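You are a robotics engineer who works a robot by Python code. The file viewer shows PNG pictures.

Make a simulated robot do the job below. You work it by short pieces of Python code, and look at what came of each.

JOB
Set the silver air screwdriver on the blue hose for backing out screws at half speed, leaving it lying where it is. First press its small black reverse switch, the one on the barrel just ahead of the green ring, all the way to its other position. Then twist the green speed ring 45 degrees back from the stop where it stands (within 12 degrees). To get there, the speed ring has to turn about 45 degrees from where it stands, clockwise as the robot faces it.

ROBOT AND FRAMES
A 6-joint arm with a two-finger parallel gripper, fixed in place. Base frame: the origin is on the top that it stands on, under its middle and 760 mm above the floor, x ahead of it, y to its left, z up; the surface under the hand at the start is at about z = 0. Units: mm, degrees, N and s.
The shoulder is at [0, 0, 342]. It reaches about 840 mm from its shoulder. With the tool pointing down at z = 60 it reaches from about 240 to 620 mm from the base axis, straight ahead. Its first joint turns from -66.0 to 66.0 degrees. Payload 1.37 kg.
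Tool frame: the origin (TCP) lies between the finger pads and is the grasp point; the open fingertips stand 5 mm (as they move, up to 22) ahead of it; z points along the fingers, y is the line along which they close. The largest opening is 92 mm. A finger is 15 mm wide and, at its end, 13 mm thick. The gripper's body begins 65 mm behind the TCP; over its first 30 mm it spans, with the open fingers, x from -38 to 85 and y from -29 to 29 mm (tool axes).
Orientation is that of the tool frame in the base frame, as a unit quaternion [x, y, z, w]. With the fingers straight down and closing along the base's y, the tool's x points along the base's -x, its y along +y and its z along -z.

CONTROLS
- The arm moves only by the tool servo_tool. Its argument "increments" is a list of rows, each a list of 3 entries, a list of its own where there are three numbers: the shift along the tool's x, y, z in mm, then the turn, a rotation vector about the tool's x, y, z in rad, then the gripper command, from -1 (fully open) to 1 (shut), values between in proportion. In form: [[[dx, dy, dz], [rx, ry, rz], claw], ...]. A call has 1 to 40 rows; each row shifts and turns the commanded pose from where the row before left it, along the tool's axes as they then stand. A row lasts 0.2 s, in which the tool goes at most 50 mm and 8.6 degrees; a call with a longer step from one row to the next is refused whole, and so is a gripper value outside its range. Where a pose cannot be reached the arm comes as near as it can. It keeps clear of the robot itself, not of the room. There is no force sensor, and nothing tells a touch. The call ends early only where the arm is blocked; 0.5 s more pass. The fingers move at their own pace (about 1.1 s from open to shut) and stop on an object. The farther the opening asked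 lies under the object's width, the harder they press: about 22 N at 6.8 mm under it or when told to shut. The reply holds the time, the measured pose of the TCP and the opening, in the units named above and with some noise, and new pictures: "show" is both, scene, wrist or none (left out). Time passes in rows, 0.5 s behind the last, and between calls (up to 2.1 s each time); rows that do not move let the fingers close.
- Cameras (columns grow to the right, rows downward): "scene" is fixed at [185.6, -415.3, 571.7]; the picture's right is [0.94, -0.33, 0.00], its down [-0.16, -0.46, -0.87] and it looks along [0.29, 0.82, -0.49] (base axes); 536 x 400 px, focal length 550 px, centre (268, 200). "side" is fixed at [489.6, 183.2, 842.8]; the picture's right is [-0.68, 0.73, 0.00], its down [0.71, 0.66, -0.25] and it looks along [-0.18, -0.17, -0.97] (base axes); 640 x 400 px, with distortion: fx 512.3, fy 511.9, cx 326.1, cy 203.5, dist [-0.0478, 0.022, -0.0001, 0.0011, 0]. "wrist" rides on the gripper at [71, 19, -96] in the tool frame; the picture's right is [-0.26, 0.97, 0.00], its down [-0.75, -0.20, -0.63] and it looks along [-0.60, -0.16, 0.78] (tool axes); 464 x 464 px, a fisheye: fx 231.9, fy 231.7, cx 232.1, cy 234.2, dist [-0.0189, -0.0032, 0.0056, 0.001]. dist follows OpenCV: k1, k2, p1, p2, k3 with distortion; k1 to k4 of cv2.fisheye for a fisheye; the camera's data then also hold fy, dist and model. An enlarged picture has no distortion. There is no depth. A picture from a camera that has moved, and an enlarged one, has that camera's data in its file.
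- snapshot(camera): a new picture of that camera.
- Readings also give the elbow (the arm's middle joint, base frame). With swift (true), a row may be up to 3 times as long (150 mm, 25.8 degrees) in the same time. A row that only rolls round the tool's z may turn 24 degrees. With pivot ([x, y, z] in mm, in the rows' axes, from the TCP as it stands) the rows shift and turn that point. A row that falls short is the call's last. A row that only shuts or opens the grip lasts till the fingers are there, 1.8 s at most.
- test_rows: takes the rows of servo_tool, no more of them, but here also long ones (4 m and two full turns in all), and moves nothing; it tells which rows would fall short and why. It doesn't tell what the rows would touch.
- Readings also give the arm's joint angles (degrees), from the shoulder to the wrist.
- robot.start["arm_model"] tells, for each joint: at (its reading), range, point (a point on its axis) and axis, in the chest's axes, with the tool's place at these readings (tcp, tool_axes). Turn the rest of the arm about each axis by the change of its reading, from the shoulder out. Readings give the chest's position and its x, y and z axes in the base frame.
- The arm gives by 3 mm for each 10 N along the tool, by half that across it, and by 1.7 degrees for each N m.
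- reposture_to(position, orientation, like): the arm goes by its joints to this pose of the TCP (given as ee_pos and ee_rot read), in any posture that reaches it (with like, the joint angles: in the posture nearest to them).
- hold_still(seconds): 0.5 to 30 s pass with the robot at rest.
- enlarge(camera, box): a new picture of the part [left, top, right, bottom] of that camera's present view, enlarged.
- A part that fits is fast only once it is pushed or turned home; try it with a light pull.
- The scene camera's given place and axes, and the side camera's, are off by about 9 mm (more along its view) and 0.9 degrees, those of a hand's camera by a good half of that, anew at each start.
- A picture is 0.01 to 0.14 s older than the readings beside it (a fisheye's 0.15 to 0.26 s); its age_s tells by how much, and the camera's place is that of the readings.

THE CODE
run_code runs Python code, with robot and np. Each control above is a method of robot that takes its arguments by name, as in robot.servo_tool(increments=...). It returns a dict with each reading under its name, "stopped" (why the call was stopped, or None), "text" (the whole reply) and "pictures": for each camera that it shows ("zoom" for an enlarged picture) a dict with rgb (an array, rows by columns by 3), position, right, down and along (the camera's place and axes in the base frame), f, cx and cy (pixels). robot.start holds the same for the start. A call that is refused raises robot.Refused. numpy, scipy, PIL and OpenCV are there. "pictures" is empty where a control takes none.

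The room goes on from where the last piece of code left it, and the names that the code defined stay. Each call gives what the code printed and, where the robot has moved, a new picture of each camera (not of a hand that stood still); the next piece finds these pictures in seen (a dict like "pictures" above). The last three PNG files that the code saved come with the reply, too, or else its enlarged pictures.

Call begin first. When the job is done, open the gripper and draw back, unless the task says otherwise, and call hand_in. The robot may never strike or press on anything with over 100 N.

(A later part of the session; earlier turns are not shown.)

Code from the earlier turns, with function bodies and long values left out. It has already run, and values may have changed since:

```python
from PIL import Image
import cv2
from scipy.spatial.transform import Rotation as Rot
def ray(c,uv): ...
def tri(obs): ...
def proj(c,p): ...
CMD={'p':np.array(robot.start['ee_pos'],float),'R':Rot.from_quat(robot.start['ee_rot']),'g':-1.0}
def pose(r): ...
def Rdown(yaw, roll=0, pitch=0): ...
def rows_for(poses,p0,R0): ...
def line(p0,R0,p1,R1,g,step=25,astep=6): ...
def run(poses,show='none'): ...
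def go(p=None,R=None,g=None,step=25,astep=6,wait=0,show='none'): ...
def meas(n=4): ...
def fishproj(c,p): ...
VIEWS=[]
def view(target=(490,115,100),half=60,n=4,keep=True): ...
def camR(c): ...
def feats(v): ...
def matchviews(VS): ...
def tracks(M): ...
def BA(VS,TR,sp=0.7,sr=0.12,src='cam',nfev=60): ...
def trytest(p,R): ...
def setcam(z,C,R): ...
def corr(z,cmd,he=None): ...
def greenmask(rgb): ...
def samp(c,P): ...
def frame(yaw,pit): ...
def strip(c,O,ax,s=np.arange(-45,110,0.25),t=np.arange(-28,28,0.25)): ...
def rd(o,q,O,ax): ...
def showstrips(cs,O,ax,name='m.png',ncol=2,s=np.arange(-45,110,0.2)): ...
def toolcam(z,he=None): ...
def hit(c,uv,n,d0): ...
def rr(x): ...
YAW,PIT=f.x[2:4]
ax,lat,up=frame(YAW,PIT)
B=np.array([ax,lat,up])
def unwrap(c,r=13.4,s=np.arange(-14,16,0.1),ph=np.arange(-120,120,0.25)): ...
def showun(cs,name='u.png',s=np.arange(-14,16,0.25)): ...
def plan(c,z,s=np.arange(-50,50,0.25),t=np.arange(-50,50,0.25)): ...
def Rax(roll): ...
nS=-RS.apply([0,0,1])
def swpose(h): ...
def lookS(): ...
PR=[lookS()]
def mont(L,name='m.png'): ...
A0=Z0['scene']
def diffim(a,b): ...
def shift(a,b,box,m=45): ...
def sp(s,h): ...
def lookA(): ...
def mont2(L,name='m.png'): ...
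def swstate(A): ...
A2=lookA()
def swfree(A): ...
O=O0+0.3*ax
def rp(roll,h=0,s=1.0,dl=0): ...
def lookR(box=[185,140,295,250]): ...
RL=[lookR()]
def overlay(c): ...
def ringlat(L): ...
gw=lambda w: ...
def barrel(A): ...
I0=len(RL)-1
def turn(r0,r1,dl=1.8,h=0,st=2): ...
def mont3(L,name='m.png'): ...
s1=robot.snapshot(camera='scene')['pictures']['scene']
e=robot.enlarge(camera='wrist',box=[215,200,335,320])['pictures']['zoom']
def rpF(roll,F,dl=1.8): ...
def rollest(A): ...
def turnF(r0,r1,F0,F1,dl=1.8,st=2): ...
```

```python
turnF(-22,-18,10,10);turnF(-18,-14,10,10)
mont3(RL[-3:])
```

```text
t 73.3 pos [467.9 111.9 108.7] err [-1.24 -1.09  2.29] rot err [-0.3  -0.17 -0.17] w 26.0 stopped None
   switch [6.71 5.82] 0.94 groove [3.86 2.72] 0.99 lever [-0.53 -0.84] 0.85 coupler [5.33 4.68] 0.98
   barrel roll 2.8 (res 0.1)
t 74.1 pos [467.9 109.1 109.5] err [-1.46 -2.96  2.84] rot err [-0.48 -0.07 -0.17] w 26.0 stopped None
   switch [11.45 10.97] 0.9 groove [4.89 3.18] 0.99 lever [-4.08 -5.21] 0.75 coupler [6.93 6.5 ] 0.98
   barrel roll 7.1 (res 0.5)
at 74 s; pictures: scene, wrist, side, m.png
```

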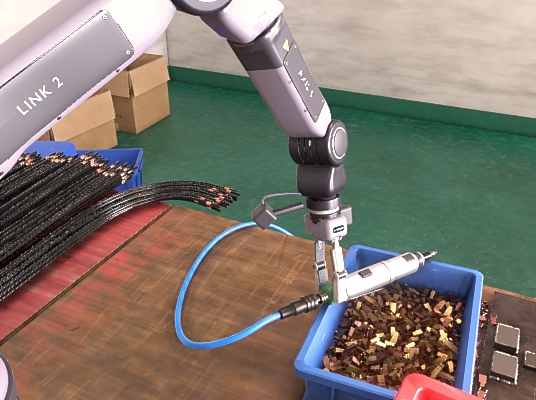

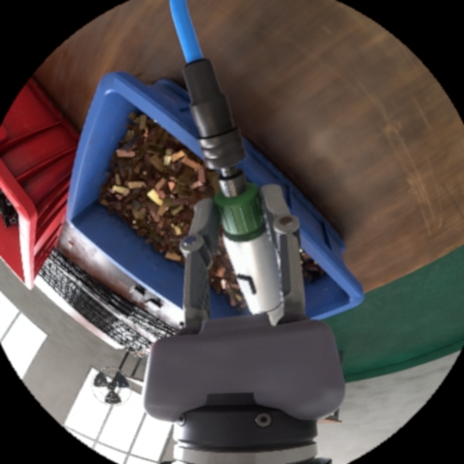

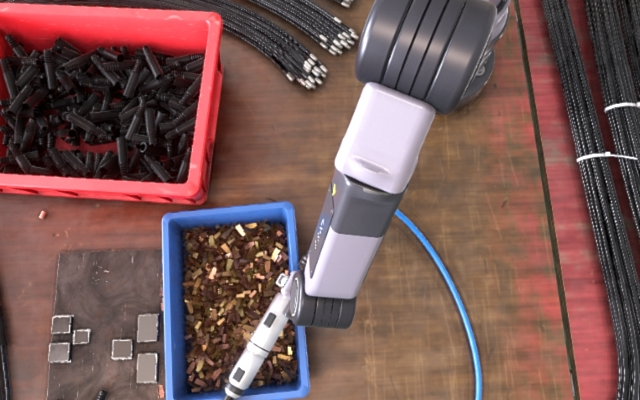

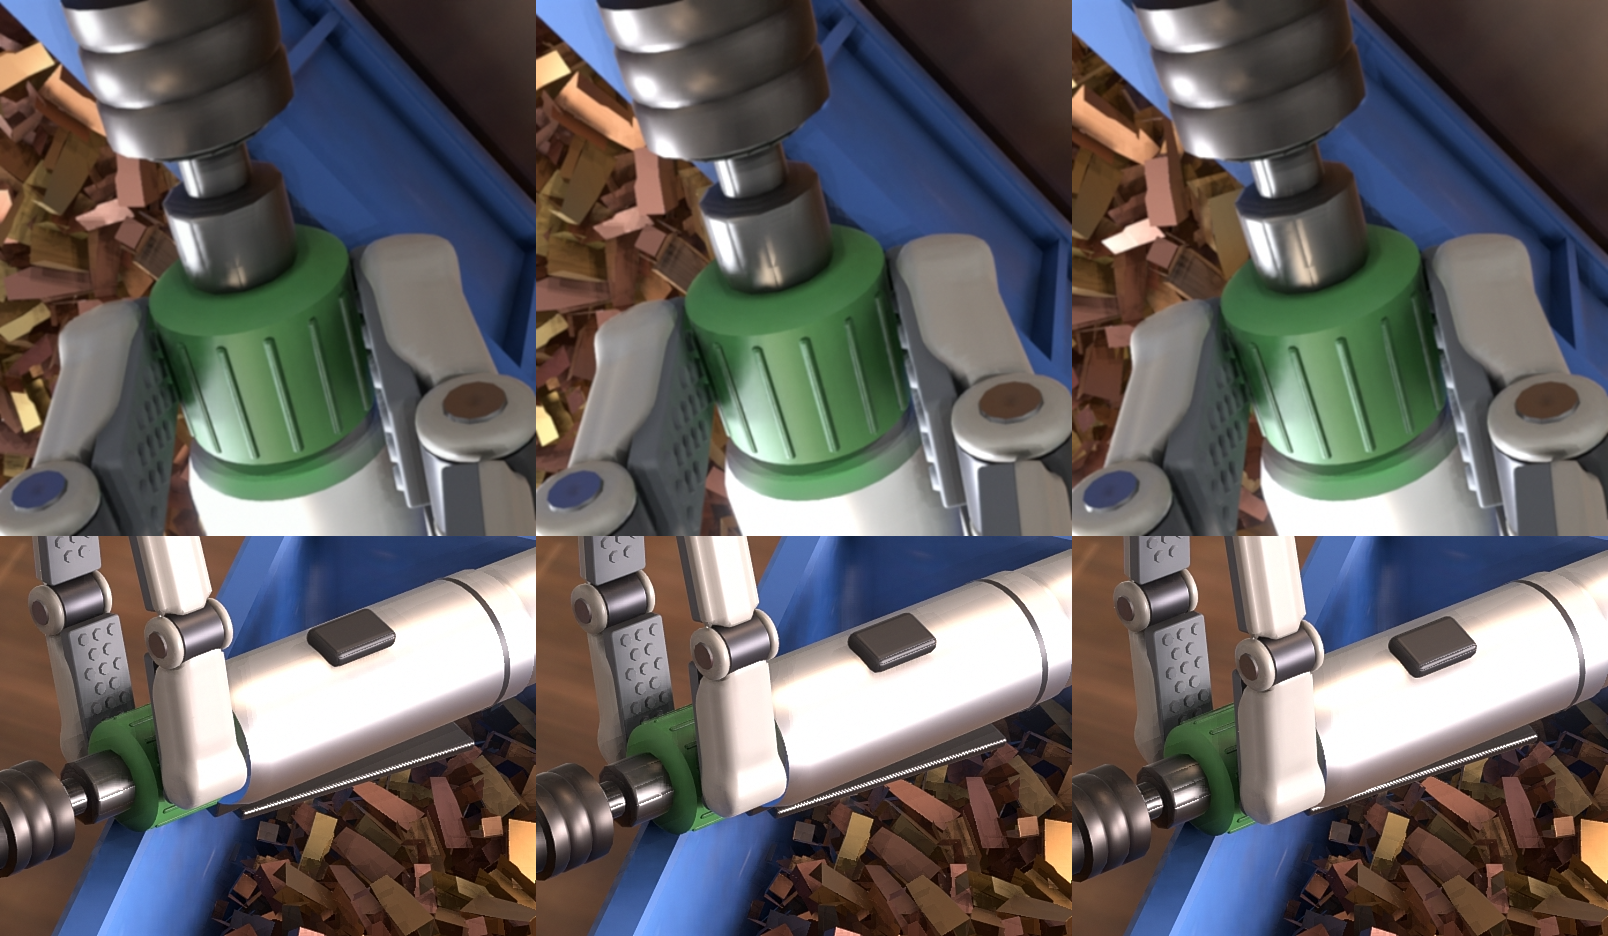

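```python
turnF(-14,-21.3,10,10);turnF(-21.3,-21.3,10,0)
go(g=gw(42),wait=3)
go(*rp(-21.3,35,s=0,dl=1.8),step=8,wait=1)
A3=lookA();rollest(A3);swfree(A3)
# rim profile across the near rim, for each view, on plane z=77
rimdir=np.array([np.cos(np.radians(YAW+36.5)),np.sin(np.radians(YAW+36.5)),0]);rimn=np.cross([0,0,1],rimdir)
ims=[]
for i,v in enumerate(VIEWS):
    c=v['c'];a_=np.arange(-60,70,0.2);b_=np.arange(-16,16,0.2)
    P=np.array([O[0],O[1],77])+a_[None,:,None]*rimdir-b_[:,None,None]*rimn
    im=np.clip(np.nan_to_num(samp(c,P))*1.2,0,255).astype(np.uint8).copy()
    for k in range(5,160,25): im[k,::6]=(255,255,0)
    d_=c['position']-np.array([O[0],O[1],77])
    cv2.putText(im,'%d  n/z %.2f'%(i,d_@rimn/d_[2]),(2,14),0,0.5,(255,255,255),1);ims.append(im)
ims.append(ims[0]*0)
Image.fromarray(np.vstack([np.hstack(ims[i:i+2]) for i in range(0,10,2)])).resize((1950,1200)).save('r.png')
```

```text
t 75.3 pos [467.6 113.3 109. ] err [-1.36 -0.44  2.83] rot err [ 0.14  0.1  -0.42] w 26.0 stopped None
   switch [1.87 1.54] 0.97 groove [1.7  1.31] 0.99 lever [-0.07  0.91] 0.95 coupler [2.31 1.83] 0.98
   barrel roll -0.0 (res 0.1)
t 76.3 pos [467.7 113.3 109. ] err [-1.18 -0.94  0.03] rot err [ 0.14  0.1  -0.42] w 26.0 stopped None
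   switch [1.97 1.03] 0.99 groove [1.66 1.25] 0.99 lever [0.82 0.93] 0.96 coupler [2.34 1.62] 0.98
   barrel roll -0.1 (res 0.3)
t 78.3 pos [467.6 113.2 109. ] err [-1.28 -1.04  0.03] rot err [ 0.14  0.1  -0.42] w 41.4 stopped None
t 79.9 pos [464.7 126.9 141.8] err [-2.31  0.04  0.24] rot err [ 0.14  0.1  -0.42] w 41.4 stopped None
   switch [1.83 0.98] 0.98 groove [1.6  1.34] 0.99 lever [1.57 0.94] 0.95 coupler [2.36 1.71] 0.98
   barrel roll -0.3 (res 0.3)
switch travel 8.68 0.99 groove (array([ 2.38, -0.45]), 0.99) bit side lever (array([0.28, 0.92]), 0.97)
at 80 s; pictures: scene, wrist, side, r.png
```

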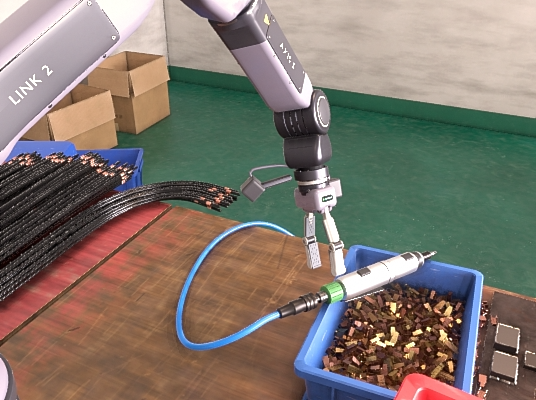

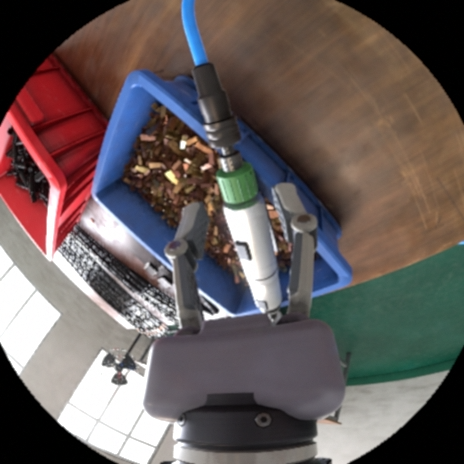

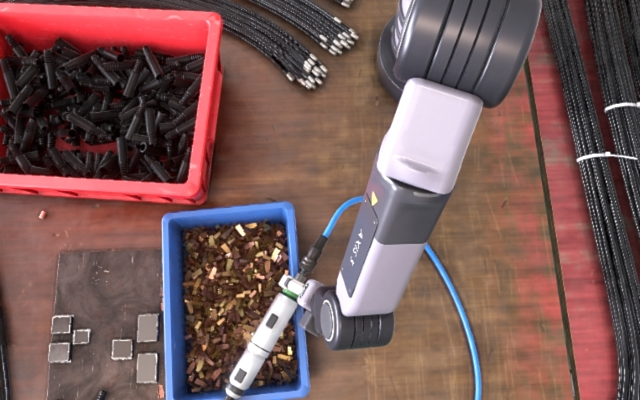

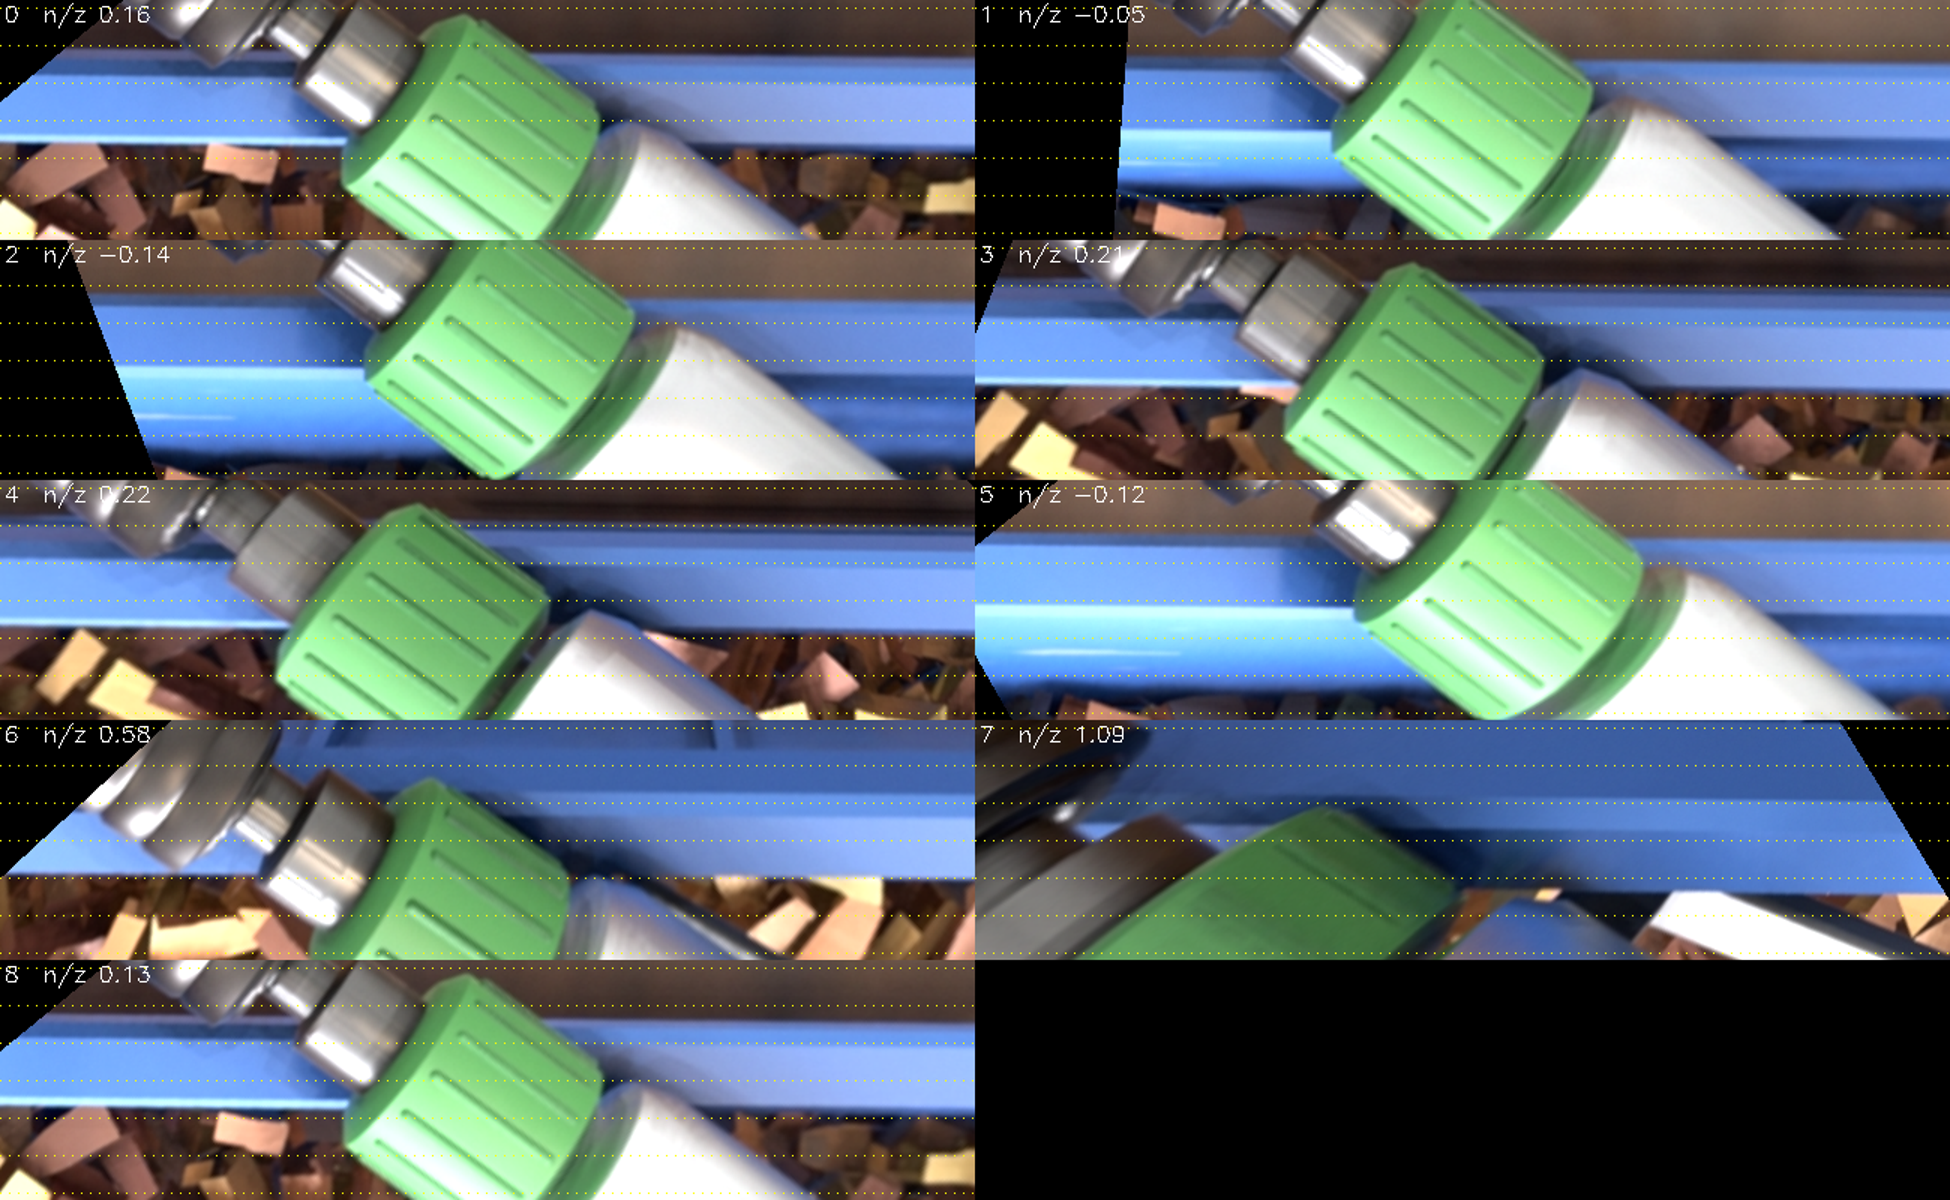

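```python
go([480,135,200],Rdown(13.15),g=-1,wait=0)
go([490,140,200],Rdown(-115))
go([478,128,150],Rdown(-115,0,-35),step=12,wait=2)
d=view(n=1,target=O+22*ax-15*up+5*lat,half=45,keep=False);d['c']=corr(d['z'],d['cmd']);V9=d
print(d['c']['position'],B@(d['c']['position']-O))
Image.fromarray(d['z']['rgb'][::-1,::-1]).resize((928,928),Image.BICUBIC).save('e.png')
```

```text
t 81.2 pos [480.8 135.4 201.1] err [0.8 0.4 1.1] rot err [-0.07 -0.35 -0.06] w 91.6 stopped None
t 86.1 pos [488.4 139.1 200.1] err [-1.6 -0.9  0.1] rot err [-0.29 -0.18 -0.32] w 91.6 stopped None
t 87.9 pos [476.5 126.3 150. ] err [-1.5 -1.7  0. ] rot err [-0.24  0.13 -0.29] w 91.6 stopped None
[539.09 225.11 190.01] [90.93 99.42 98.46]
at 88 s; pictures: scene, wrist, side, e.png
```

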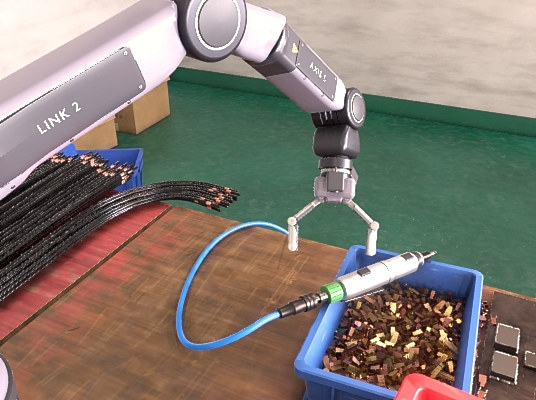

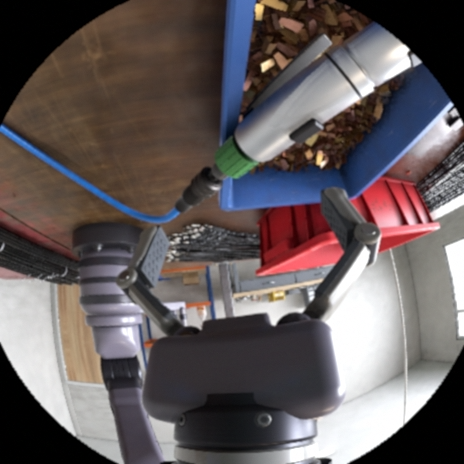

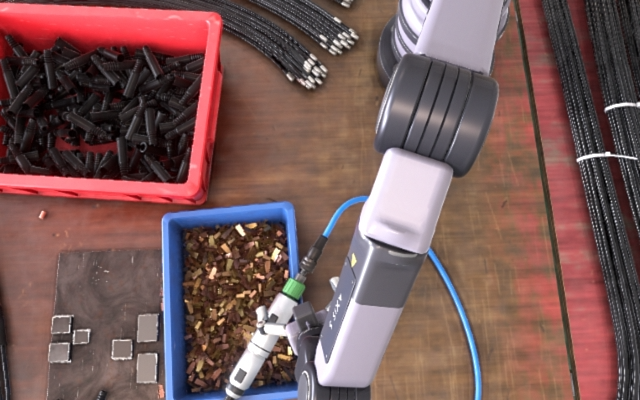

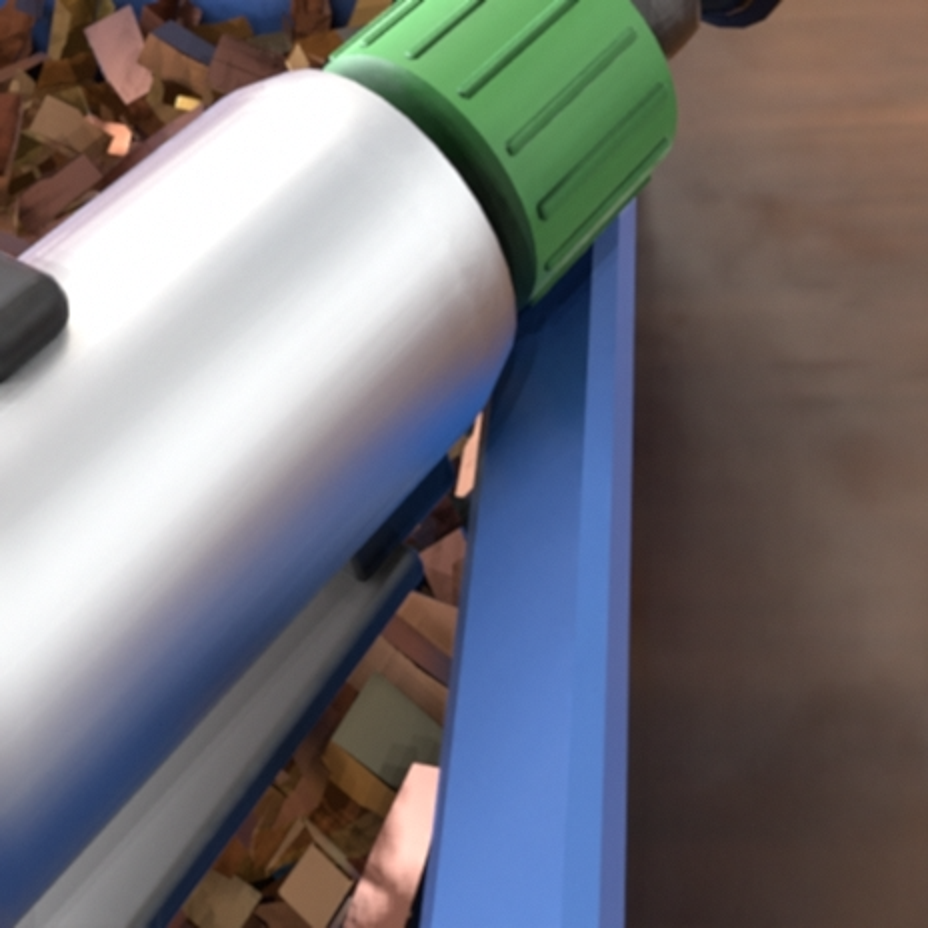

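```python
go([485,135,205],Rdown(-115),step=15)
go([480,120,200],Rdown(13.15),g=gw(42))
O=O-0.55*lat
go(*rp(-20,35,s=0,dl=1),step=12,astep=4,wait=1)
DL=1.3
go(*rp(-20,0.7,s=0,dl=DL),step=5,wait=2)
RL.append(lookR());ringlat(RL[-1])
Image.fromarray(overlay(RL[-1]['w'])).save('o.png');Image.fromarray(RL[-1]['s']['rgb']).save('s.png')
```

```text
t 90.0 pos [484.9 133.6 207.9] err [-0.1 -1.4  2.9] rot err [-0.13 -0.22 -0.16] w 91.6 stopped None
t 94.8 pos [478.2 119.9 201.4] err [-1.8 -0.1  1.4] rot err [-0.33 -0.15 -0.29] w 41.8 stopped None
t 96.3 pos [465.1 125.4 144.8] err [-2.48  0.89  2.84] rot err [-0.09  0.04 -0.42] w 41.8 stopped None
t 98.2 pos [468.7 111.7 111.7] err [-0.47 -1.44  1.95] rot err [ 0.04 -0.06 -0.4 ] w 41.8 stopped None
edges -10.149999999999832 15.250000000000526 ring centre in tool frame [-0.    1.31 16.99]
at 98 s; pictures: scene, wrist, side, o.png, s.png
```

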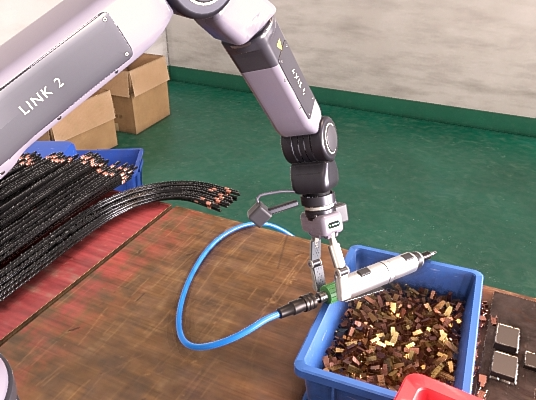

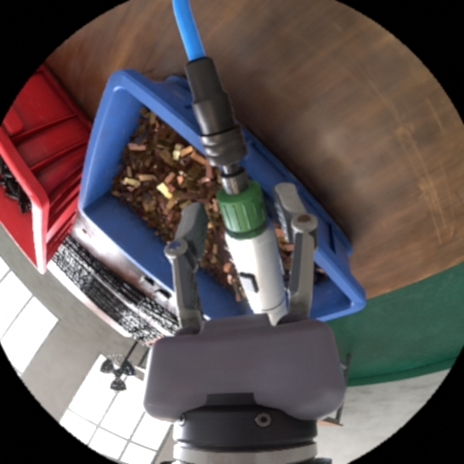

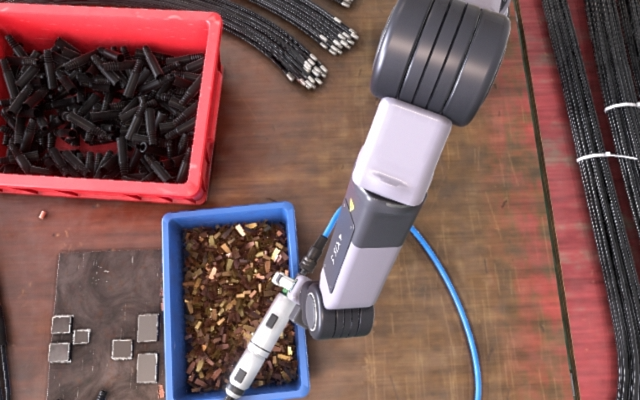

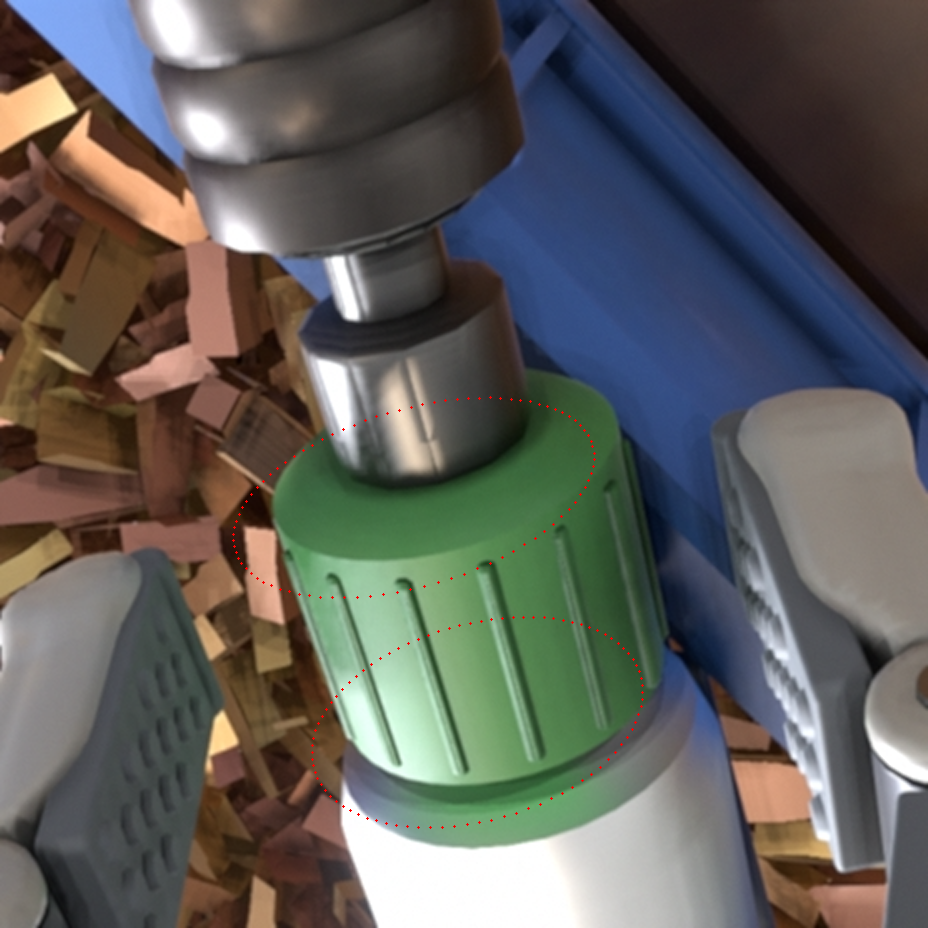

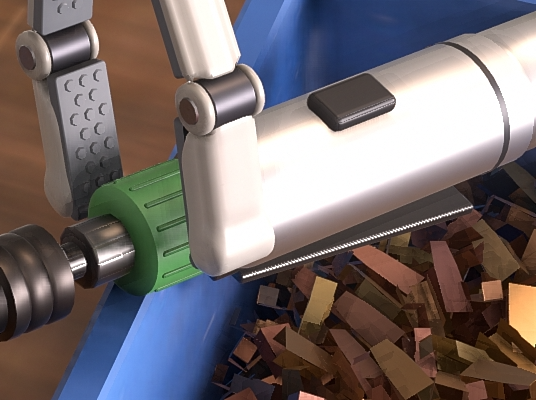

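```python
DL=2.4;H=0.5
go(*rp(-20,H,s=0,dl=DL),g=gw(32),step=5,wait=3)
RL.append(lookR());ringlat(RL[-1])
go(g=gw(18.5),wait=3)
def swcent(A,guess):
    g=np.ascontiguousarray(A['rgb']).astype(float).mean(-1)
    m=(g<150).astype(np.uint8)
    # limit to a window about the guess, then take the hull of the dark blob
    win=np.zeros_like(m);x,y=int(guess[0]),int(guess[1])
    cv2.fillConvexPoly(win,np.array([[x-58,y-6],[x+30,y-42],[x+58,y+8],[x-28,y+42]]),1)
    m=cv2.morphologyEx(m*win,cv2.MORPH_CLOSE,np.ones((5,5)))
    ys,xs=np.nonzero(m);return xs,ys,m
class Track:
    def __init__(s,A,th): s.A=A;s.pos=np.array([0.,0.])+shift(A2,A,(303,72,398,132),30)[0];s.th=th
    def step(s,A):
        x,y=np.round(s.pos).astype(int)
        a,q=shift(s.A,A,(303+x,80+y,398+x,134+y),20);s.pos=s.pos+a;s.A=A
        b,q2=shift(A2,A,(470,70,510,175),20);d_,q4=shift(A2,A,(2,225,70,335),25)
        tr=0.65*b+0.35*d_
        S0=O+54.2*ax+18.0*nS;ths=np.arange(-15,40,0.1)
        Q=O+Rot.from_rotvec(ax[None]*np.radians(ths)[:,None]).apply(S0-O)
        e=np.linalg.norm(proj(A0,Q)-proj(A0,S0)-(s.pos-tr),axis=1);s.th=ths[e.argmin()]
        print('   barrel roll %.1f res %.1f q %.2f'%(s.th,e.min(),q),'groove',b,'coupler',d_)
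        return s.th
RL.append(lookR());I1=len(RL)-1;TK=Track(RL[-1]['s'],0);TK.step(RL[-1]['s'])
ROLL=-20
def tw(r1,dl=None,h=None):
    global ROLL
    dl=DL if dl is None else dl;h=H if h is None else h
    n=max(2,int(np.ceil(abs(r1-ROLL)/2)))
    ps=[(*rp(r,h,s=0,dl=dl),CMD['g']) for r in np.linspace(ROLL,r1,n+1)[1:]]
    run(ps+[ps[-1]]);ROLL=r1
    RL.append(lookR());RL[-1]['roll']=r1
    RL[-1]['w2']=robot.enlarge(camera='wrist',box=[200,180,320,300])['pictures']['zoom']
    return TK.step(RL[-1]['s'])
for r_ in (-16,-12,-8,-4,0):
    th=tw(r_);print('   hand turned',r_+20,'ring on barrel %.1f'%(r_+20-th))
    if th>18: break
def mont4(L,name='m.png'):
    Image.fromarray(np.vstack([np.hstack([cv2.resize(x['w2']['rgb'],(536,536)) for x in L]),np.hstack([x['s']['rgb'] for x in L])])).save(name)
mont4([RL[I1+1]]+RL[-2:])
```

```text
t 99.1 pos [468.4 113.6 110.4] err [-0.53 -0.54  0.84] rot err [ 0.04 -0.06 -0.4 ] w 31.9 stopped None
edges -10.549999999999837 14.700000000000522 ring centre in tool frame [-0.   -0.23 17.11]
t 100.5 pos [468.5 113.4 110.5] err [-0.43 -0.74  0.94] rot err [ 0.04 -0.06 -0.4 ] w 26.0 stopped None
   barrel roll 0.1 res 0.2 q 1.00 groove [1.2  0.29] coupler [2.16 1.7 ]
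t 101.5 pos [467.7 111.8 111.6] err [-1.48 -1.31  1.69] rot err [-0.34 -0.07 -0.29] w 26.0 stopped None
   barrel roll 3.7 res 0.6 q 0.97 groove [3.08 1.33] coupler [4.24 3.26]
   hand turned 4 ring on barrel 0.3
t 102.1 pos [469.2 109.8 111.4] err [-0.23 -2.26  1.22] rot err [-0.6  -0.12 -0.52] w 26.0 stopped None
   barrel roll 7.7 res 0.9 q 0.97 groove [4.02 1.68] coupler [4.84 3.53]
   hand turned 8 ring on barrel 0.3
t 103.1 pos [470.5 108.6 113. ] err [ 0.81 -2.39  2.63] rot err [-0.33 -0.07 -0.38] w 26.0 stopped None
   barrel roll 10.8 res 1.3 q 0.98 groove [4.16 1.15] coupler [5.14 2.8 ]
   hand turned 12 ring on barrel 1.2
t 103.7 pos [470.3 108.3 113.1] err [ 0.35 -1.61  2.61] rot err [-0.27 -0.16 -0.34] w 26.0 stopped None
   barrel roll 9.2 res 1.2 q 0.99 groove [3.76 0.8 ] coupler [4.85 1.93]
   hand turned 16 ring on barrel 6.8
t 104.6 pos [470.2 106.7 111.8] err [-0.   -2.12  1.27] rot err [-0.33 -0.27 -0.17] w 26.0 stopped None
   barrel roll 9.8 res 1.3 q 0.99 groove [3.83 0.9 ] coupler [5.25 2.31]
   hand turned 20 ring on barrel 10.2
at 105 s; pictures: scene, wrist, side, m.png
```

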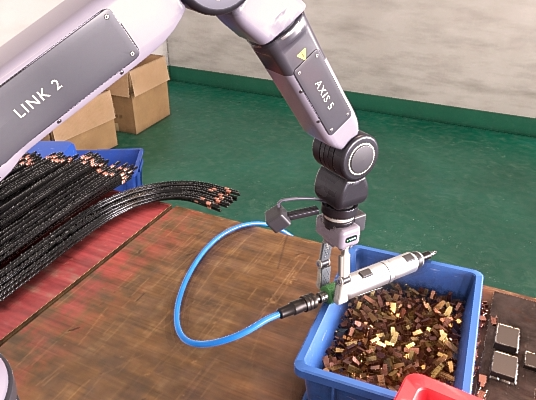

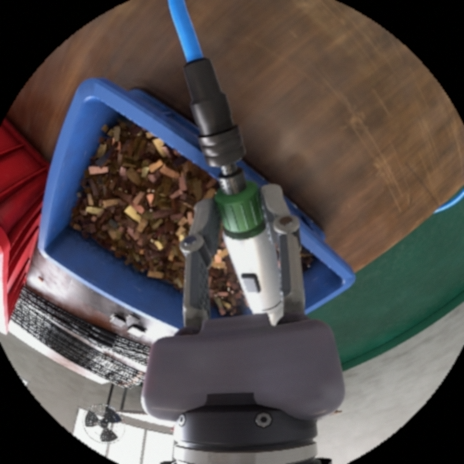

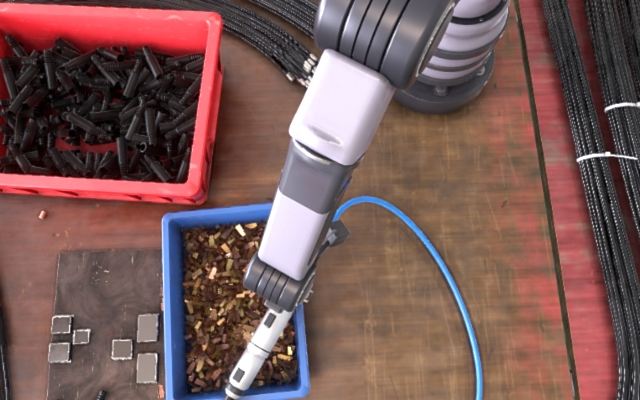

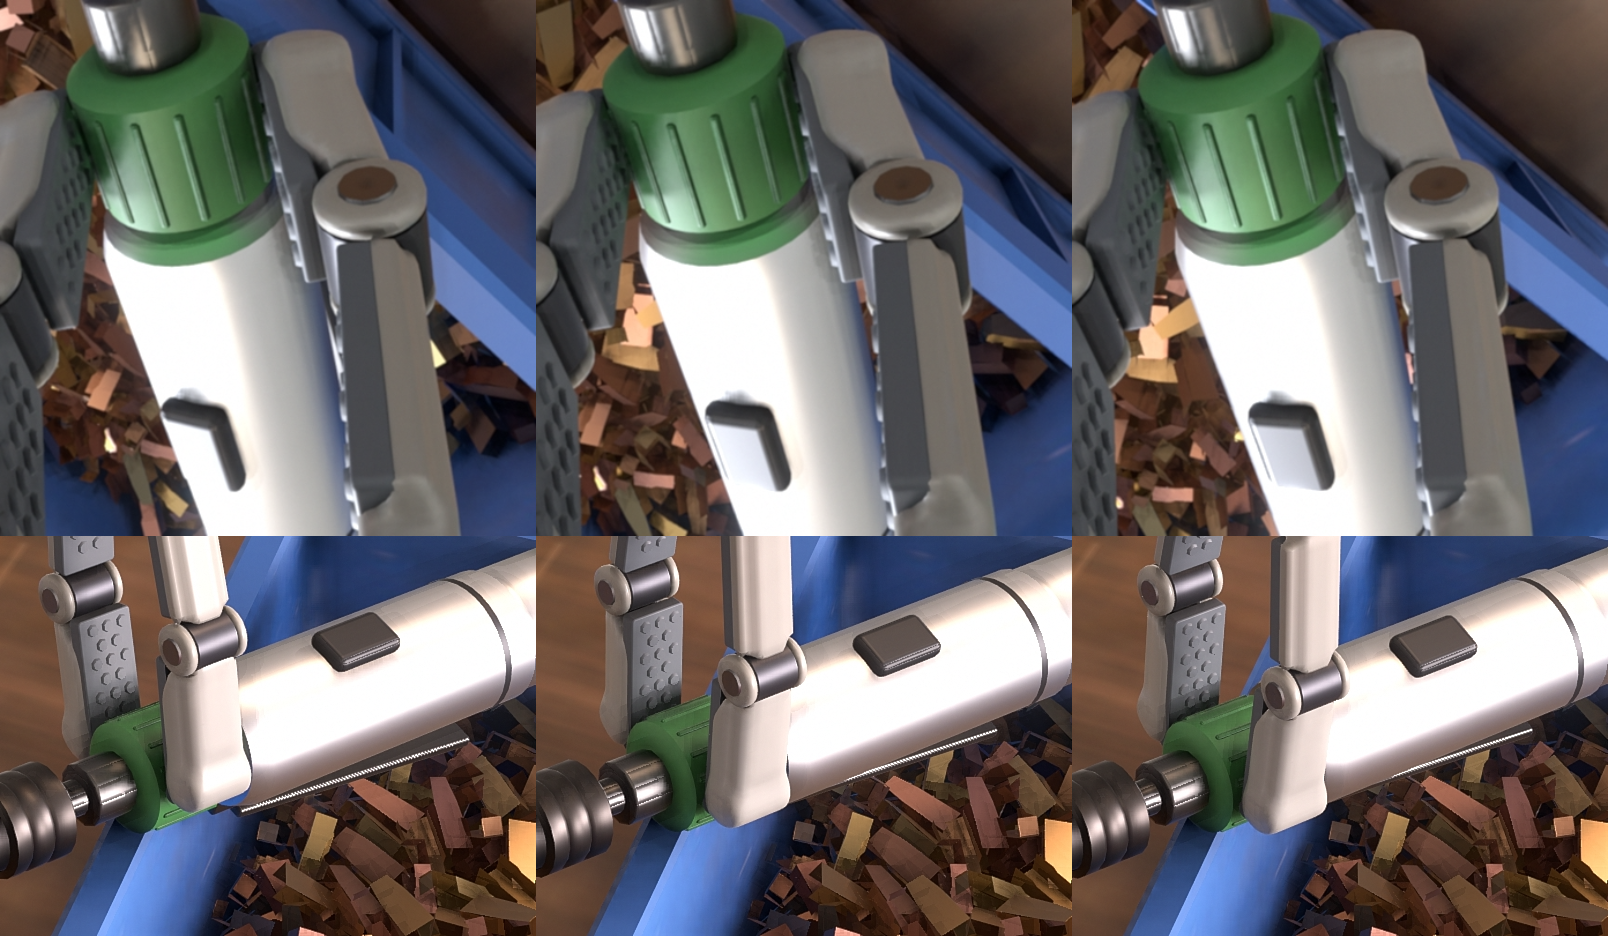

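```python
for r_ in (5,10,15,20):
    th=tw(r_);print('   hand turned',r_+20,'ring on barrel %.1f'%(r_+20-th))
    if th>18: break
mont4([RL[I1+1]]+RL[-3::2])
```

```text
t 105.8 pos [470.2 106.6 112.7] err [-0.32 -0.86  2.23] rot err [-0.17 -0.12 -0.43] w 26.0 stopped None
   barrel roll 8.0 res 1.1 q 0.99 groove [2.64 0.2 ] coupler [3.14 0.59]
   hand turned 25 ring on barrel 17.0
t 106.9 pos [470.9 105.1 112. ] err [ 0.08 -1.01  1.72] rot err [-0.41 -0.23 -0.43] w 26.0 stopped None
   barrel roll 7.9 res 1.2 q 0.99 groove [ 2.23 -1.02] coupler [2.65 0.36]
   hand turned 30 ring on barrel 22.1
t 107.8 pos [472.5 103.4 112.4] err [ 1.37 -1.38  2.42] rot err [-0.42 -0.31 -0.54] w 26.0 stopped None
   barrel roll 7.6 res 1.3 q 0.99 groove [ 2.   -0.73] coupler [2.09 0.17]
   hand turned 35 ring on barrel 27.4
t 108.8 pos [471.4 102.5 111.2] err [-0.02 -0.98  1.64] rot err [-0.45 -0.05 -0.46] w 26.0 stopped None
   barrel roll 6.1 res 0.7 q 0.81 groove [ 0.14 -0.84] coupler [-0.25  0.33]
   hand turned 40 ring on barrel 33.9
at 109 s; pictures: scene, wrist, side, m.png
```

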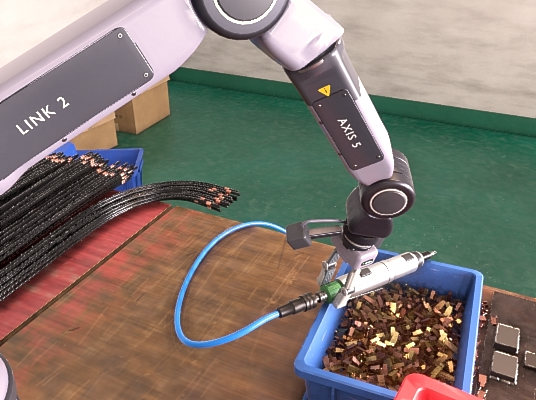

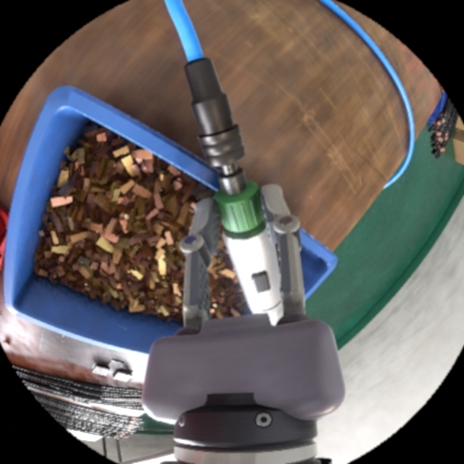

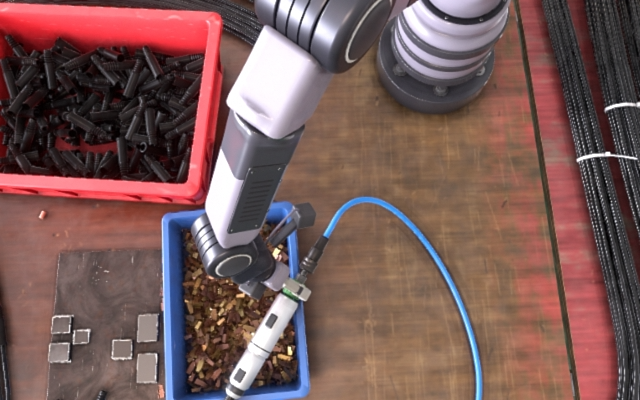

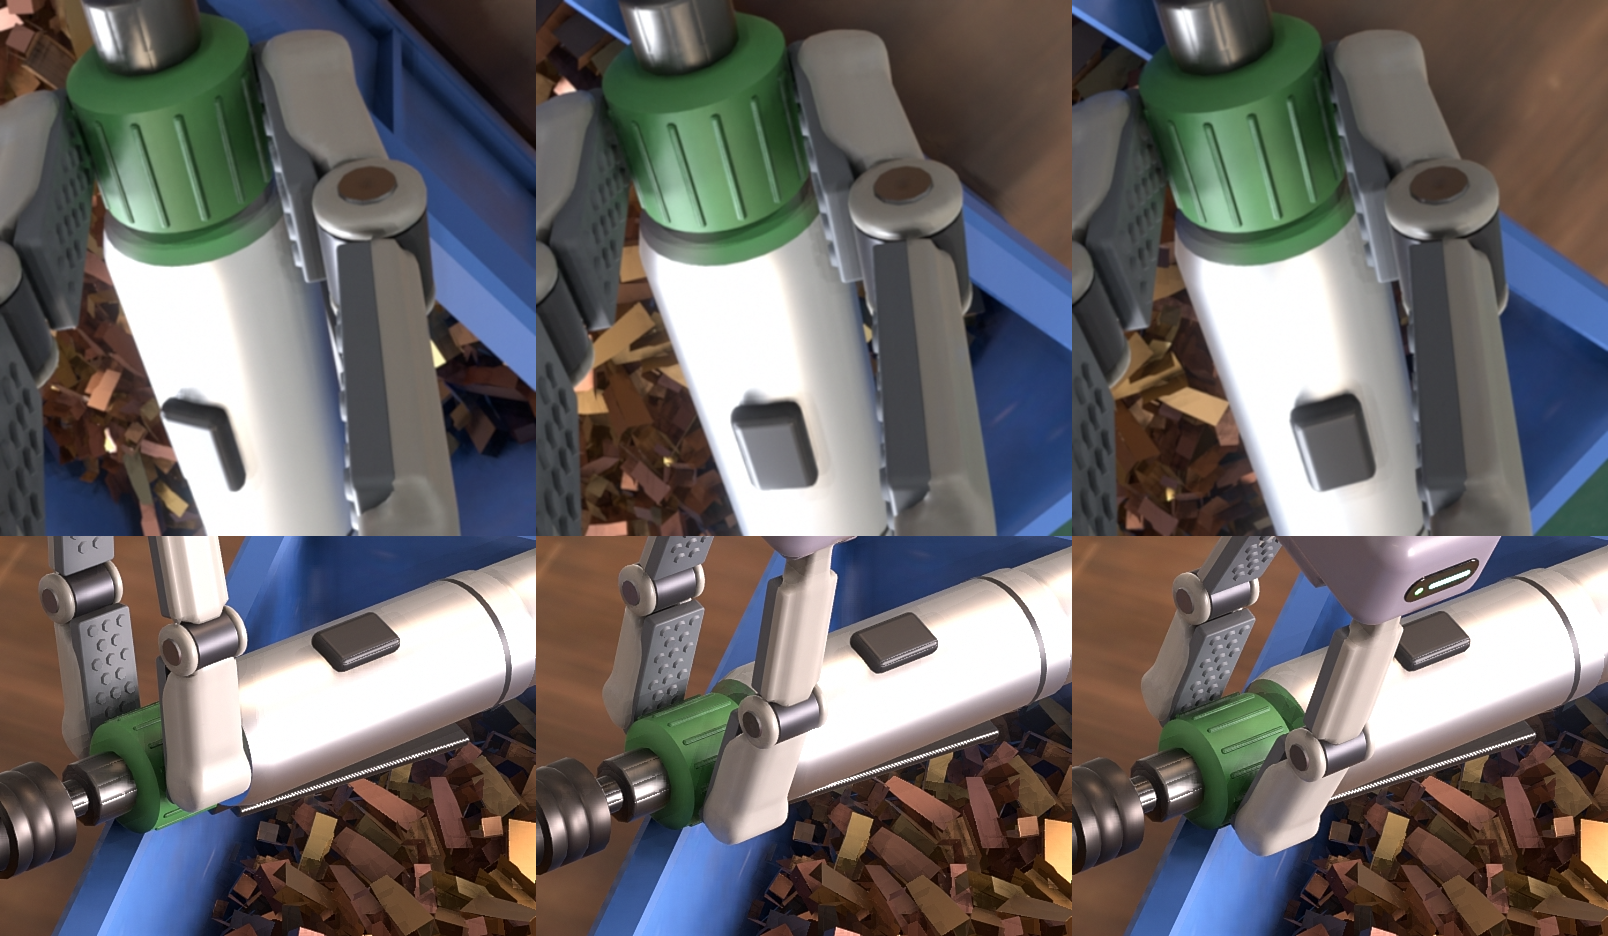

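```python
tw(14.5)
go(g=gw(38),wait=3)
ps=[(*rp(r,H,s=0,dl=DL-0.8),CMD['g']) for r in np.linspace(14.5,-8,8)[1:]];run(ps+[ps[-1]]*2);ROLL=-8
RL.append(lookR());ringlat(RL[-1]);TK=Track(RL[-1]['s'],0);TK.step(RL[-1]['s'])
Image.fromarray(overlay(RL[-1]['w'])).save('o.png');Image.fromarray(RL[-1]['s']['rgb']).save('s.png')
```

```text
t 109.9 pos [469.9 104.2 112.4] err [-1.2  -0.72  2.38] rot err [-0.07  0.   -0.41] w 26.0 stopped None
   barrel roll -0.5 res 0.4 q 0.81 groove [-3.19 -1.23] coupler [-2  0]
t 111.0 pos [470.2 103.7 111.7] err [-0.9  -1.22  1.68] rot err [-0.07  0.   -0.41] w 37.6 stopped None
t 112.9 pos [469.3 108.9 112.6] err [-0.57 -1.31  2.23] rot err [-0.08 -0.13 -0.03] w 37.6 stopped None
edges -8.499999999999808 17.65000000000056 ring centre in tool frame [-0.    2.92 16.85]
   barrel roll -0.6 res 0.7 q 1.00 groove [-3.28 -1.2 ] coupler [-2  0]
at 113 s; pictures: scene, wrist, side, o.png, s.png
```

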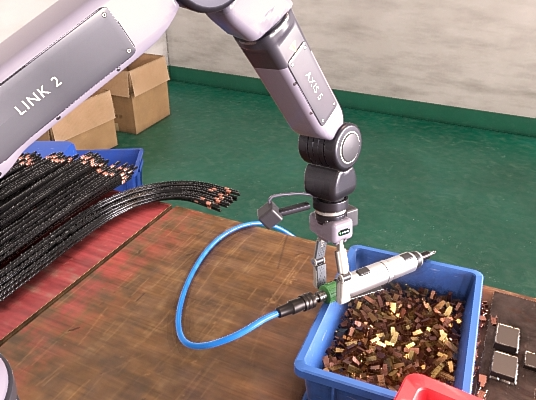

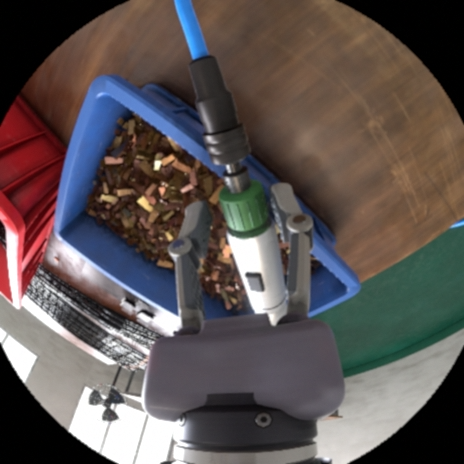

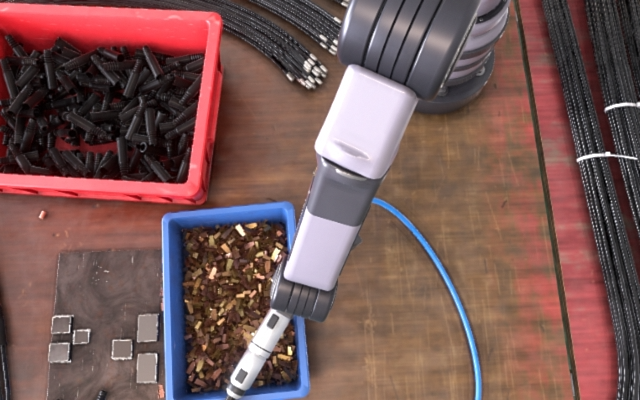

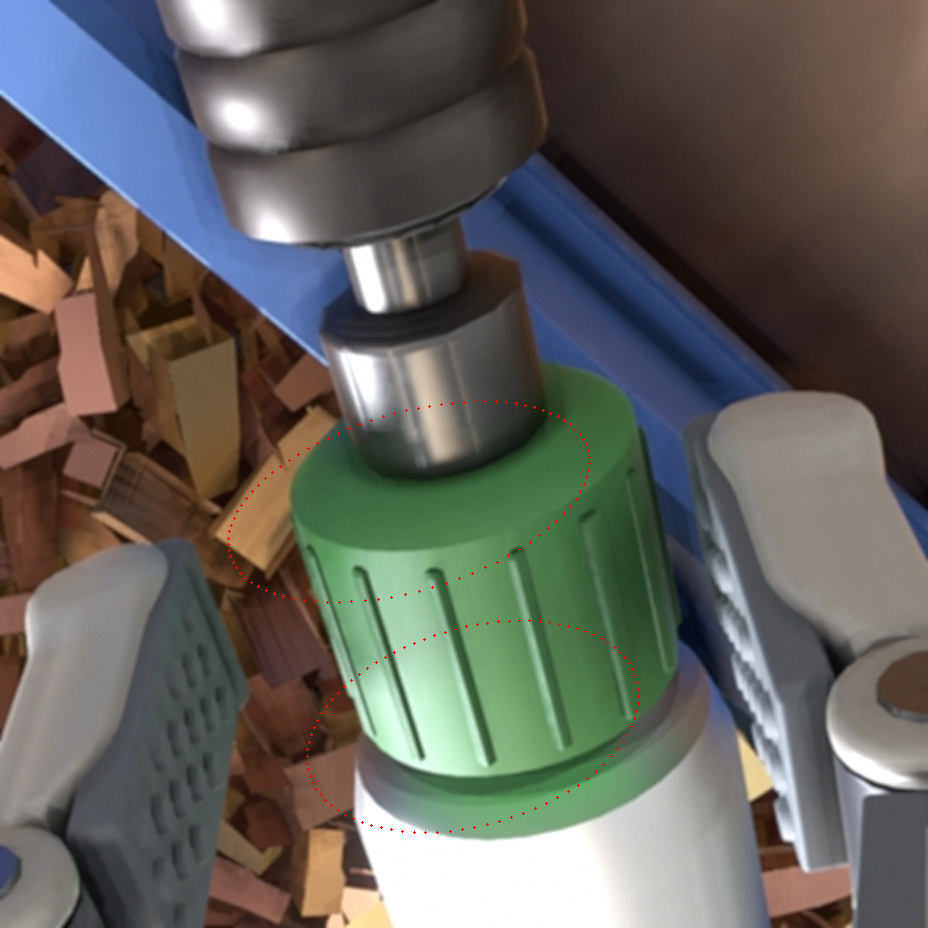

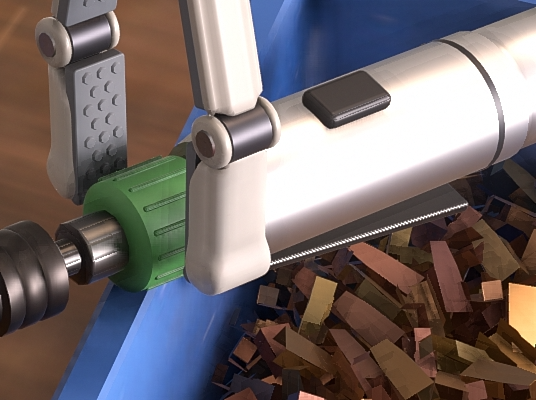

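```python
DL=3.8
go(*rp(-8,H,s=0,dl=DL),g=gw(32),step=5,wait=3)
RL.append(lookR());ringlat(RL[-1])
go(g=gw(18.5),wait=3)
RL.append(lookR());I2=len(RL)-1;RL[-1]['w2']=robot.enlarge(camera='wrist',box=[200,180,320,300])['pictures']['zoom']
th0=TK.step(RL[-1]['s']);BASE=34.5
net=BASE;r_=-8
while net<44 and r_<16:
    r_+=min(4,45.3-net);th=tw(r_);net=BASE+(r_+8)-(th-th0);print('   hand at %.1f ring on barrel %.1f'%(r_,net))
    if th>16: break
mont4([RL[I1+1],RL[I2],RL[-1]])
```

```text
t 113.8 pos [468.2 112.2 112.1] err [-1.17 -0.15  1.73] rot err [-0.08 -0.13 -0.03] w 31.4 stopped None
edges -8.59999999999981 17.50000000000056 ring centre in tool frame [-0.    0.63 17.22]
t 115.2 pos [468.2 112.2 112.1] err [-1.17 -0.15  1.73] rot err [-0.08 -0.13 -0.03] w 26.4 stopped None
   barrel roll -0.2 res 0.4 q 1.00 groove [-3.19 -1.27] coupler [-2 -1]
t 115.9 pos [469.5 110.4 112.5] err [-0.13 -0.87  2.01] rot err [-0.14 -0.26 -0.22] w 26.4 stopped None
   barrel roll 2.6 res 0.1 q 0.98 groove [-3.11 -1.16] coupler [-2 -1]
   hand at -4.0 ring on barrel 35.7
t 116.6 pos [469.2 107.9 111.9] err [-0.68 -2.28  1.37] rot err [-0.33 -0.27 -0.05] w 26.4 stopped None
   barrel roll 4.4 res 0.3 q 0.98 groove [-2.1  -0.61] coupler [-1.08  0.73]
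   hand at 0.0 ring on barrel 37.9
t 117.5 pos [468.3 105.7 111.7] err [-1.83 -3.4   1.21] rot err [-0.4  -0.39 -0.1 ] w 26.4 stopped None
   barrel roll 5.7 res 0.5 q 0.99 groove [-0.96 -0.28] coupler [0.7 2. ]
   hand at 4.0 ring on barrel 40.6
t 118.4 pos [470.  106.  112.5] err [-0.38 -2.01  2.13] rot err [-0.28 -0.12 -0.37] w 26.4 stopped None
   barrel roll 5.0 res 0.3 q 0.99 groove [-0.94 -1.5 ] coupler [-0.6  -1.31]
   hand at 8.0 ring on barrel 45.3
at 118 s; pictures: scene, wrist, side, m.png
```

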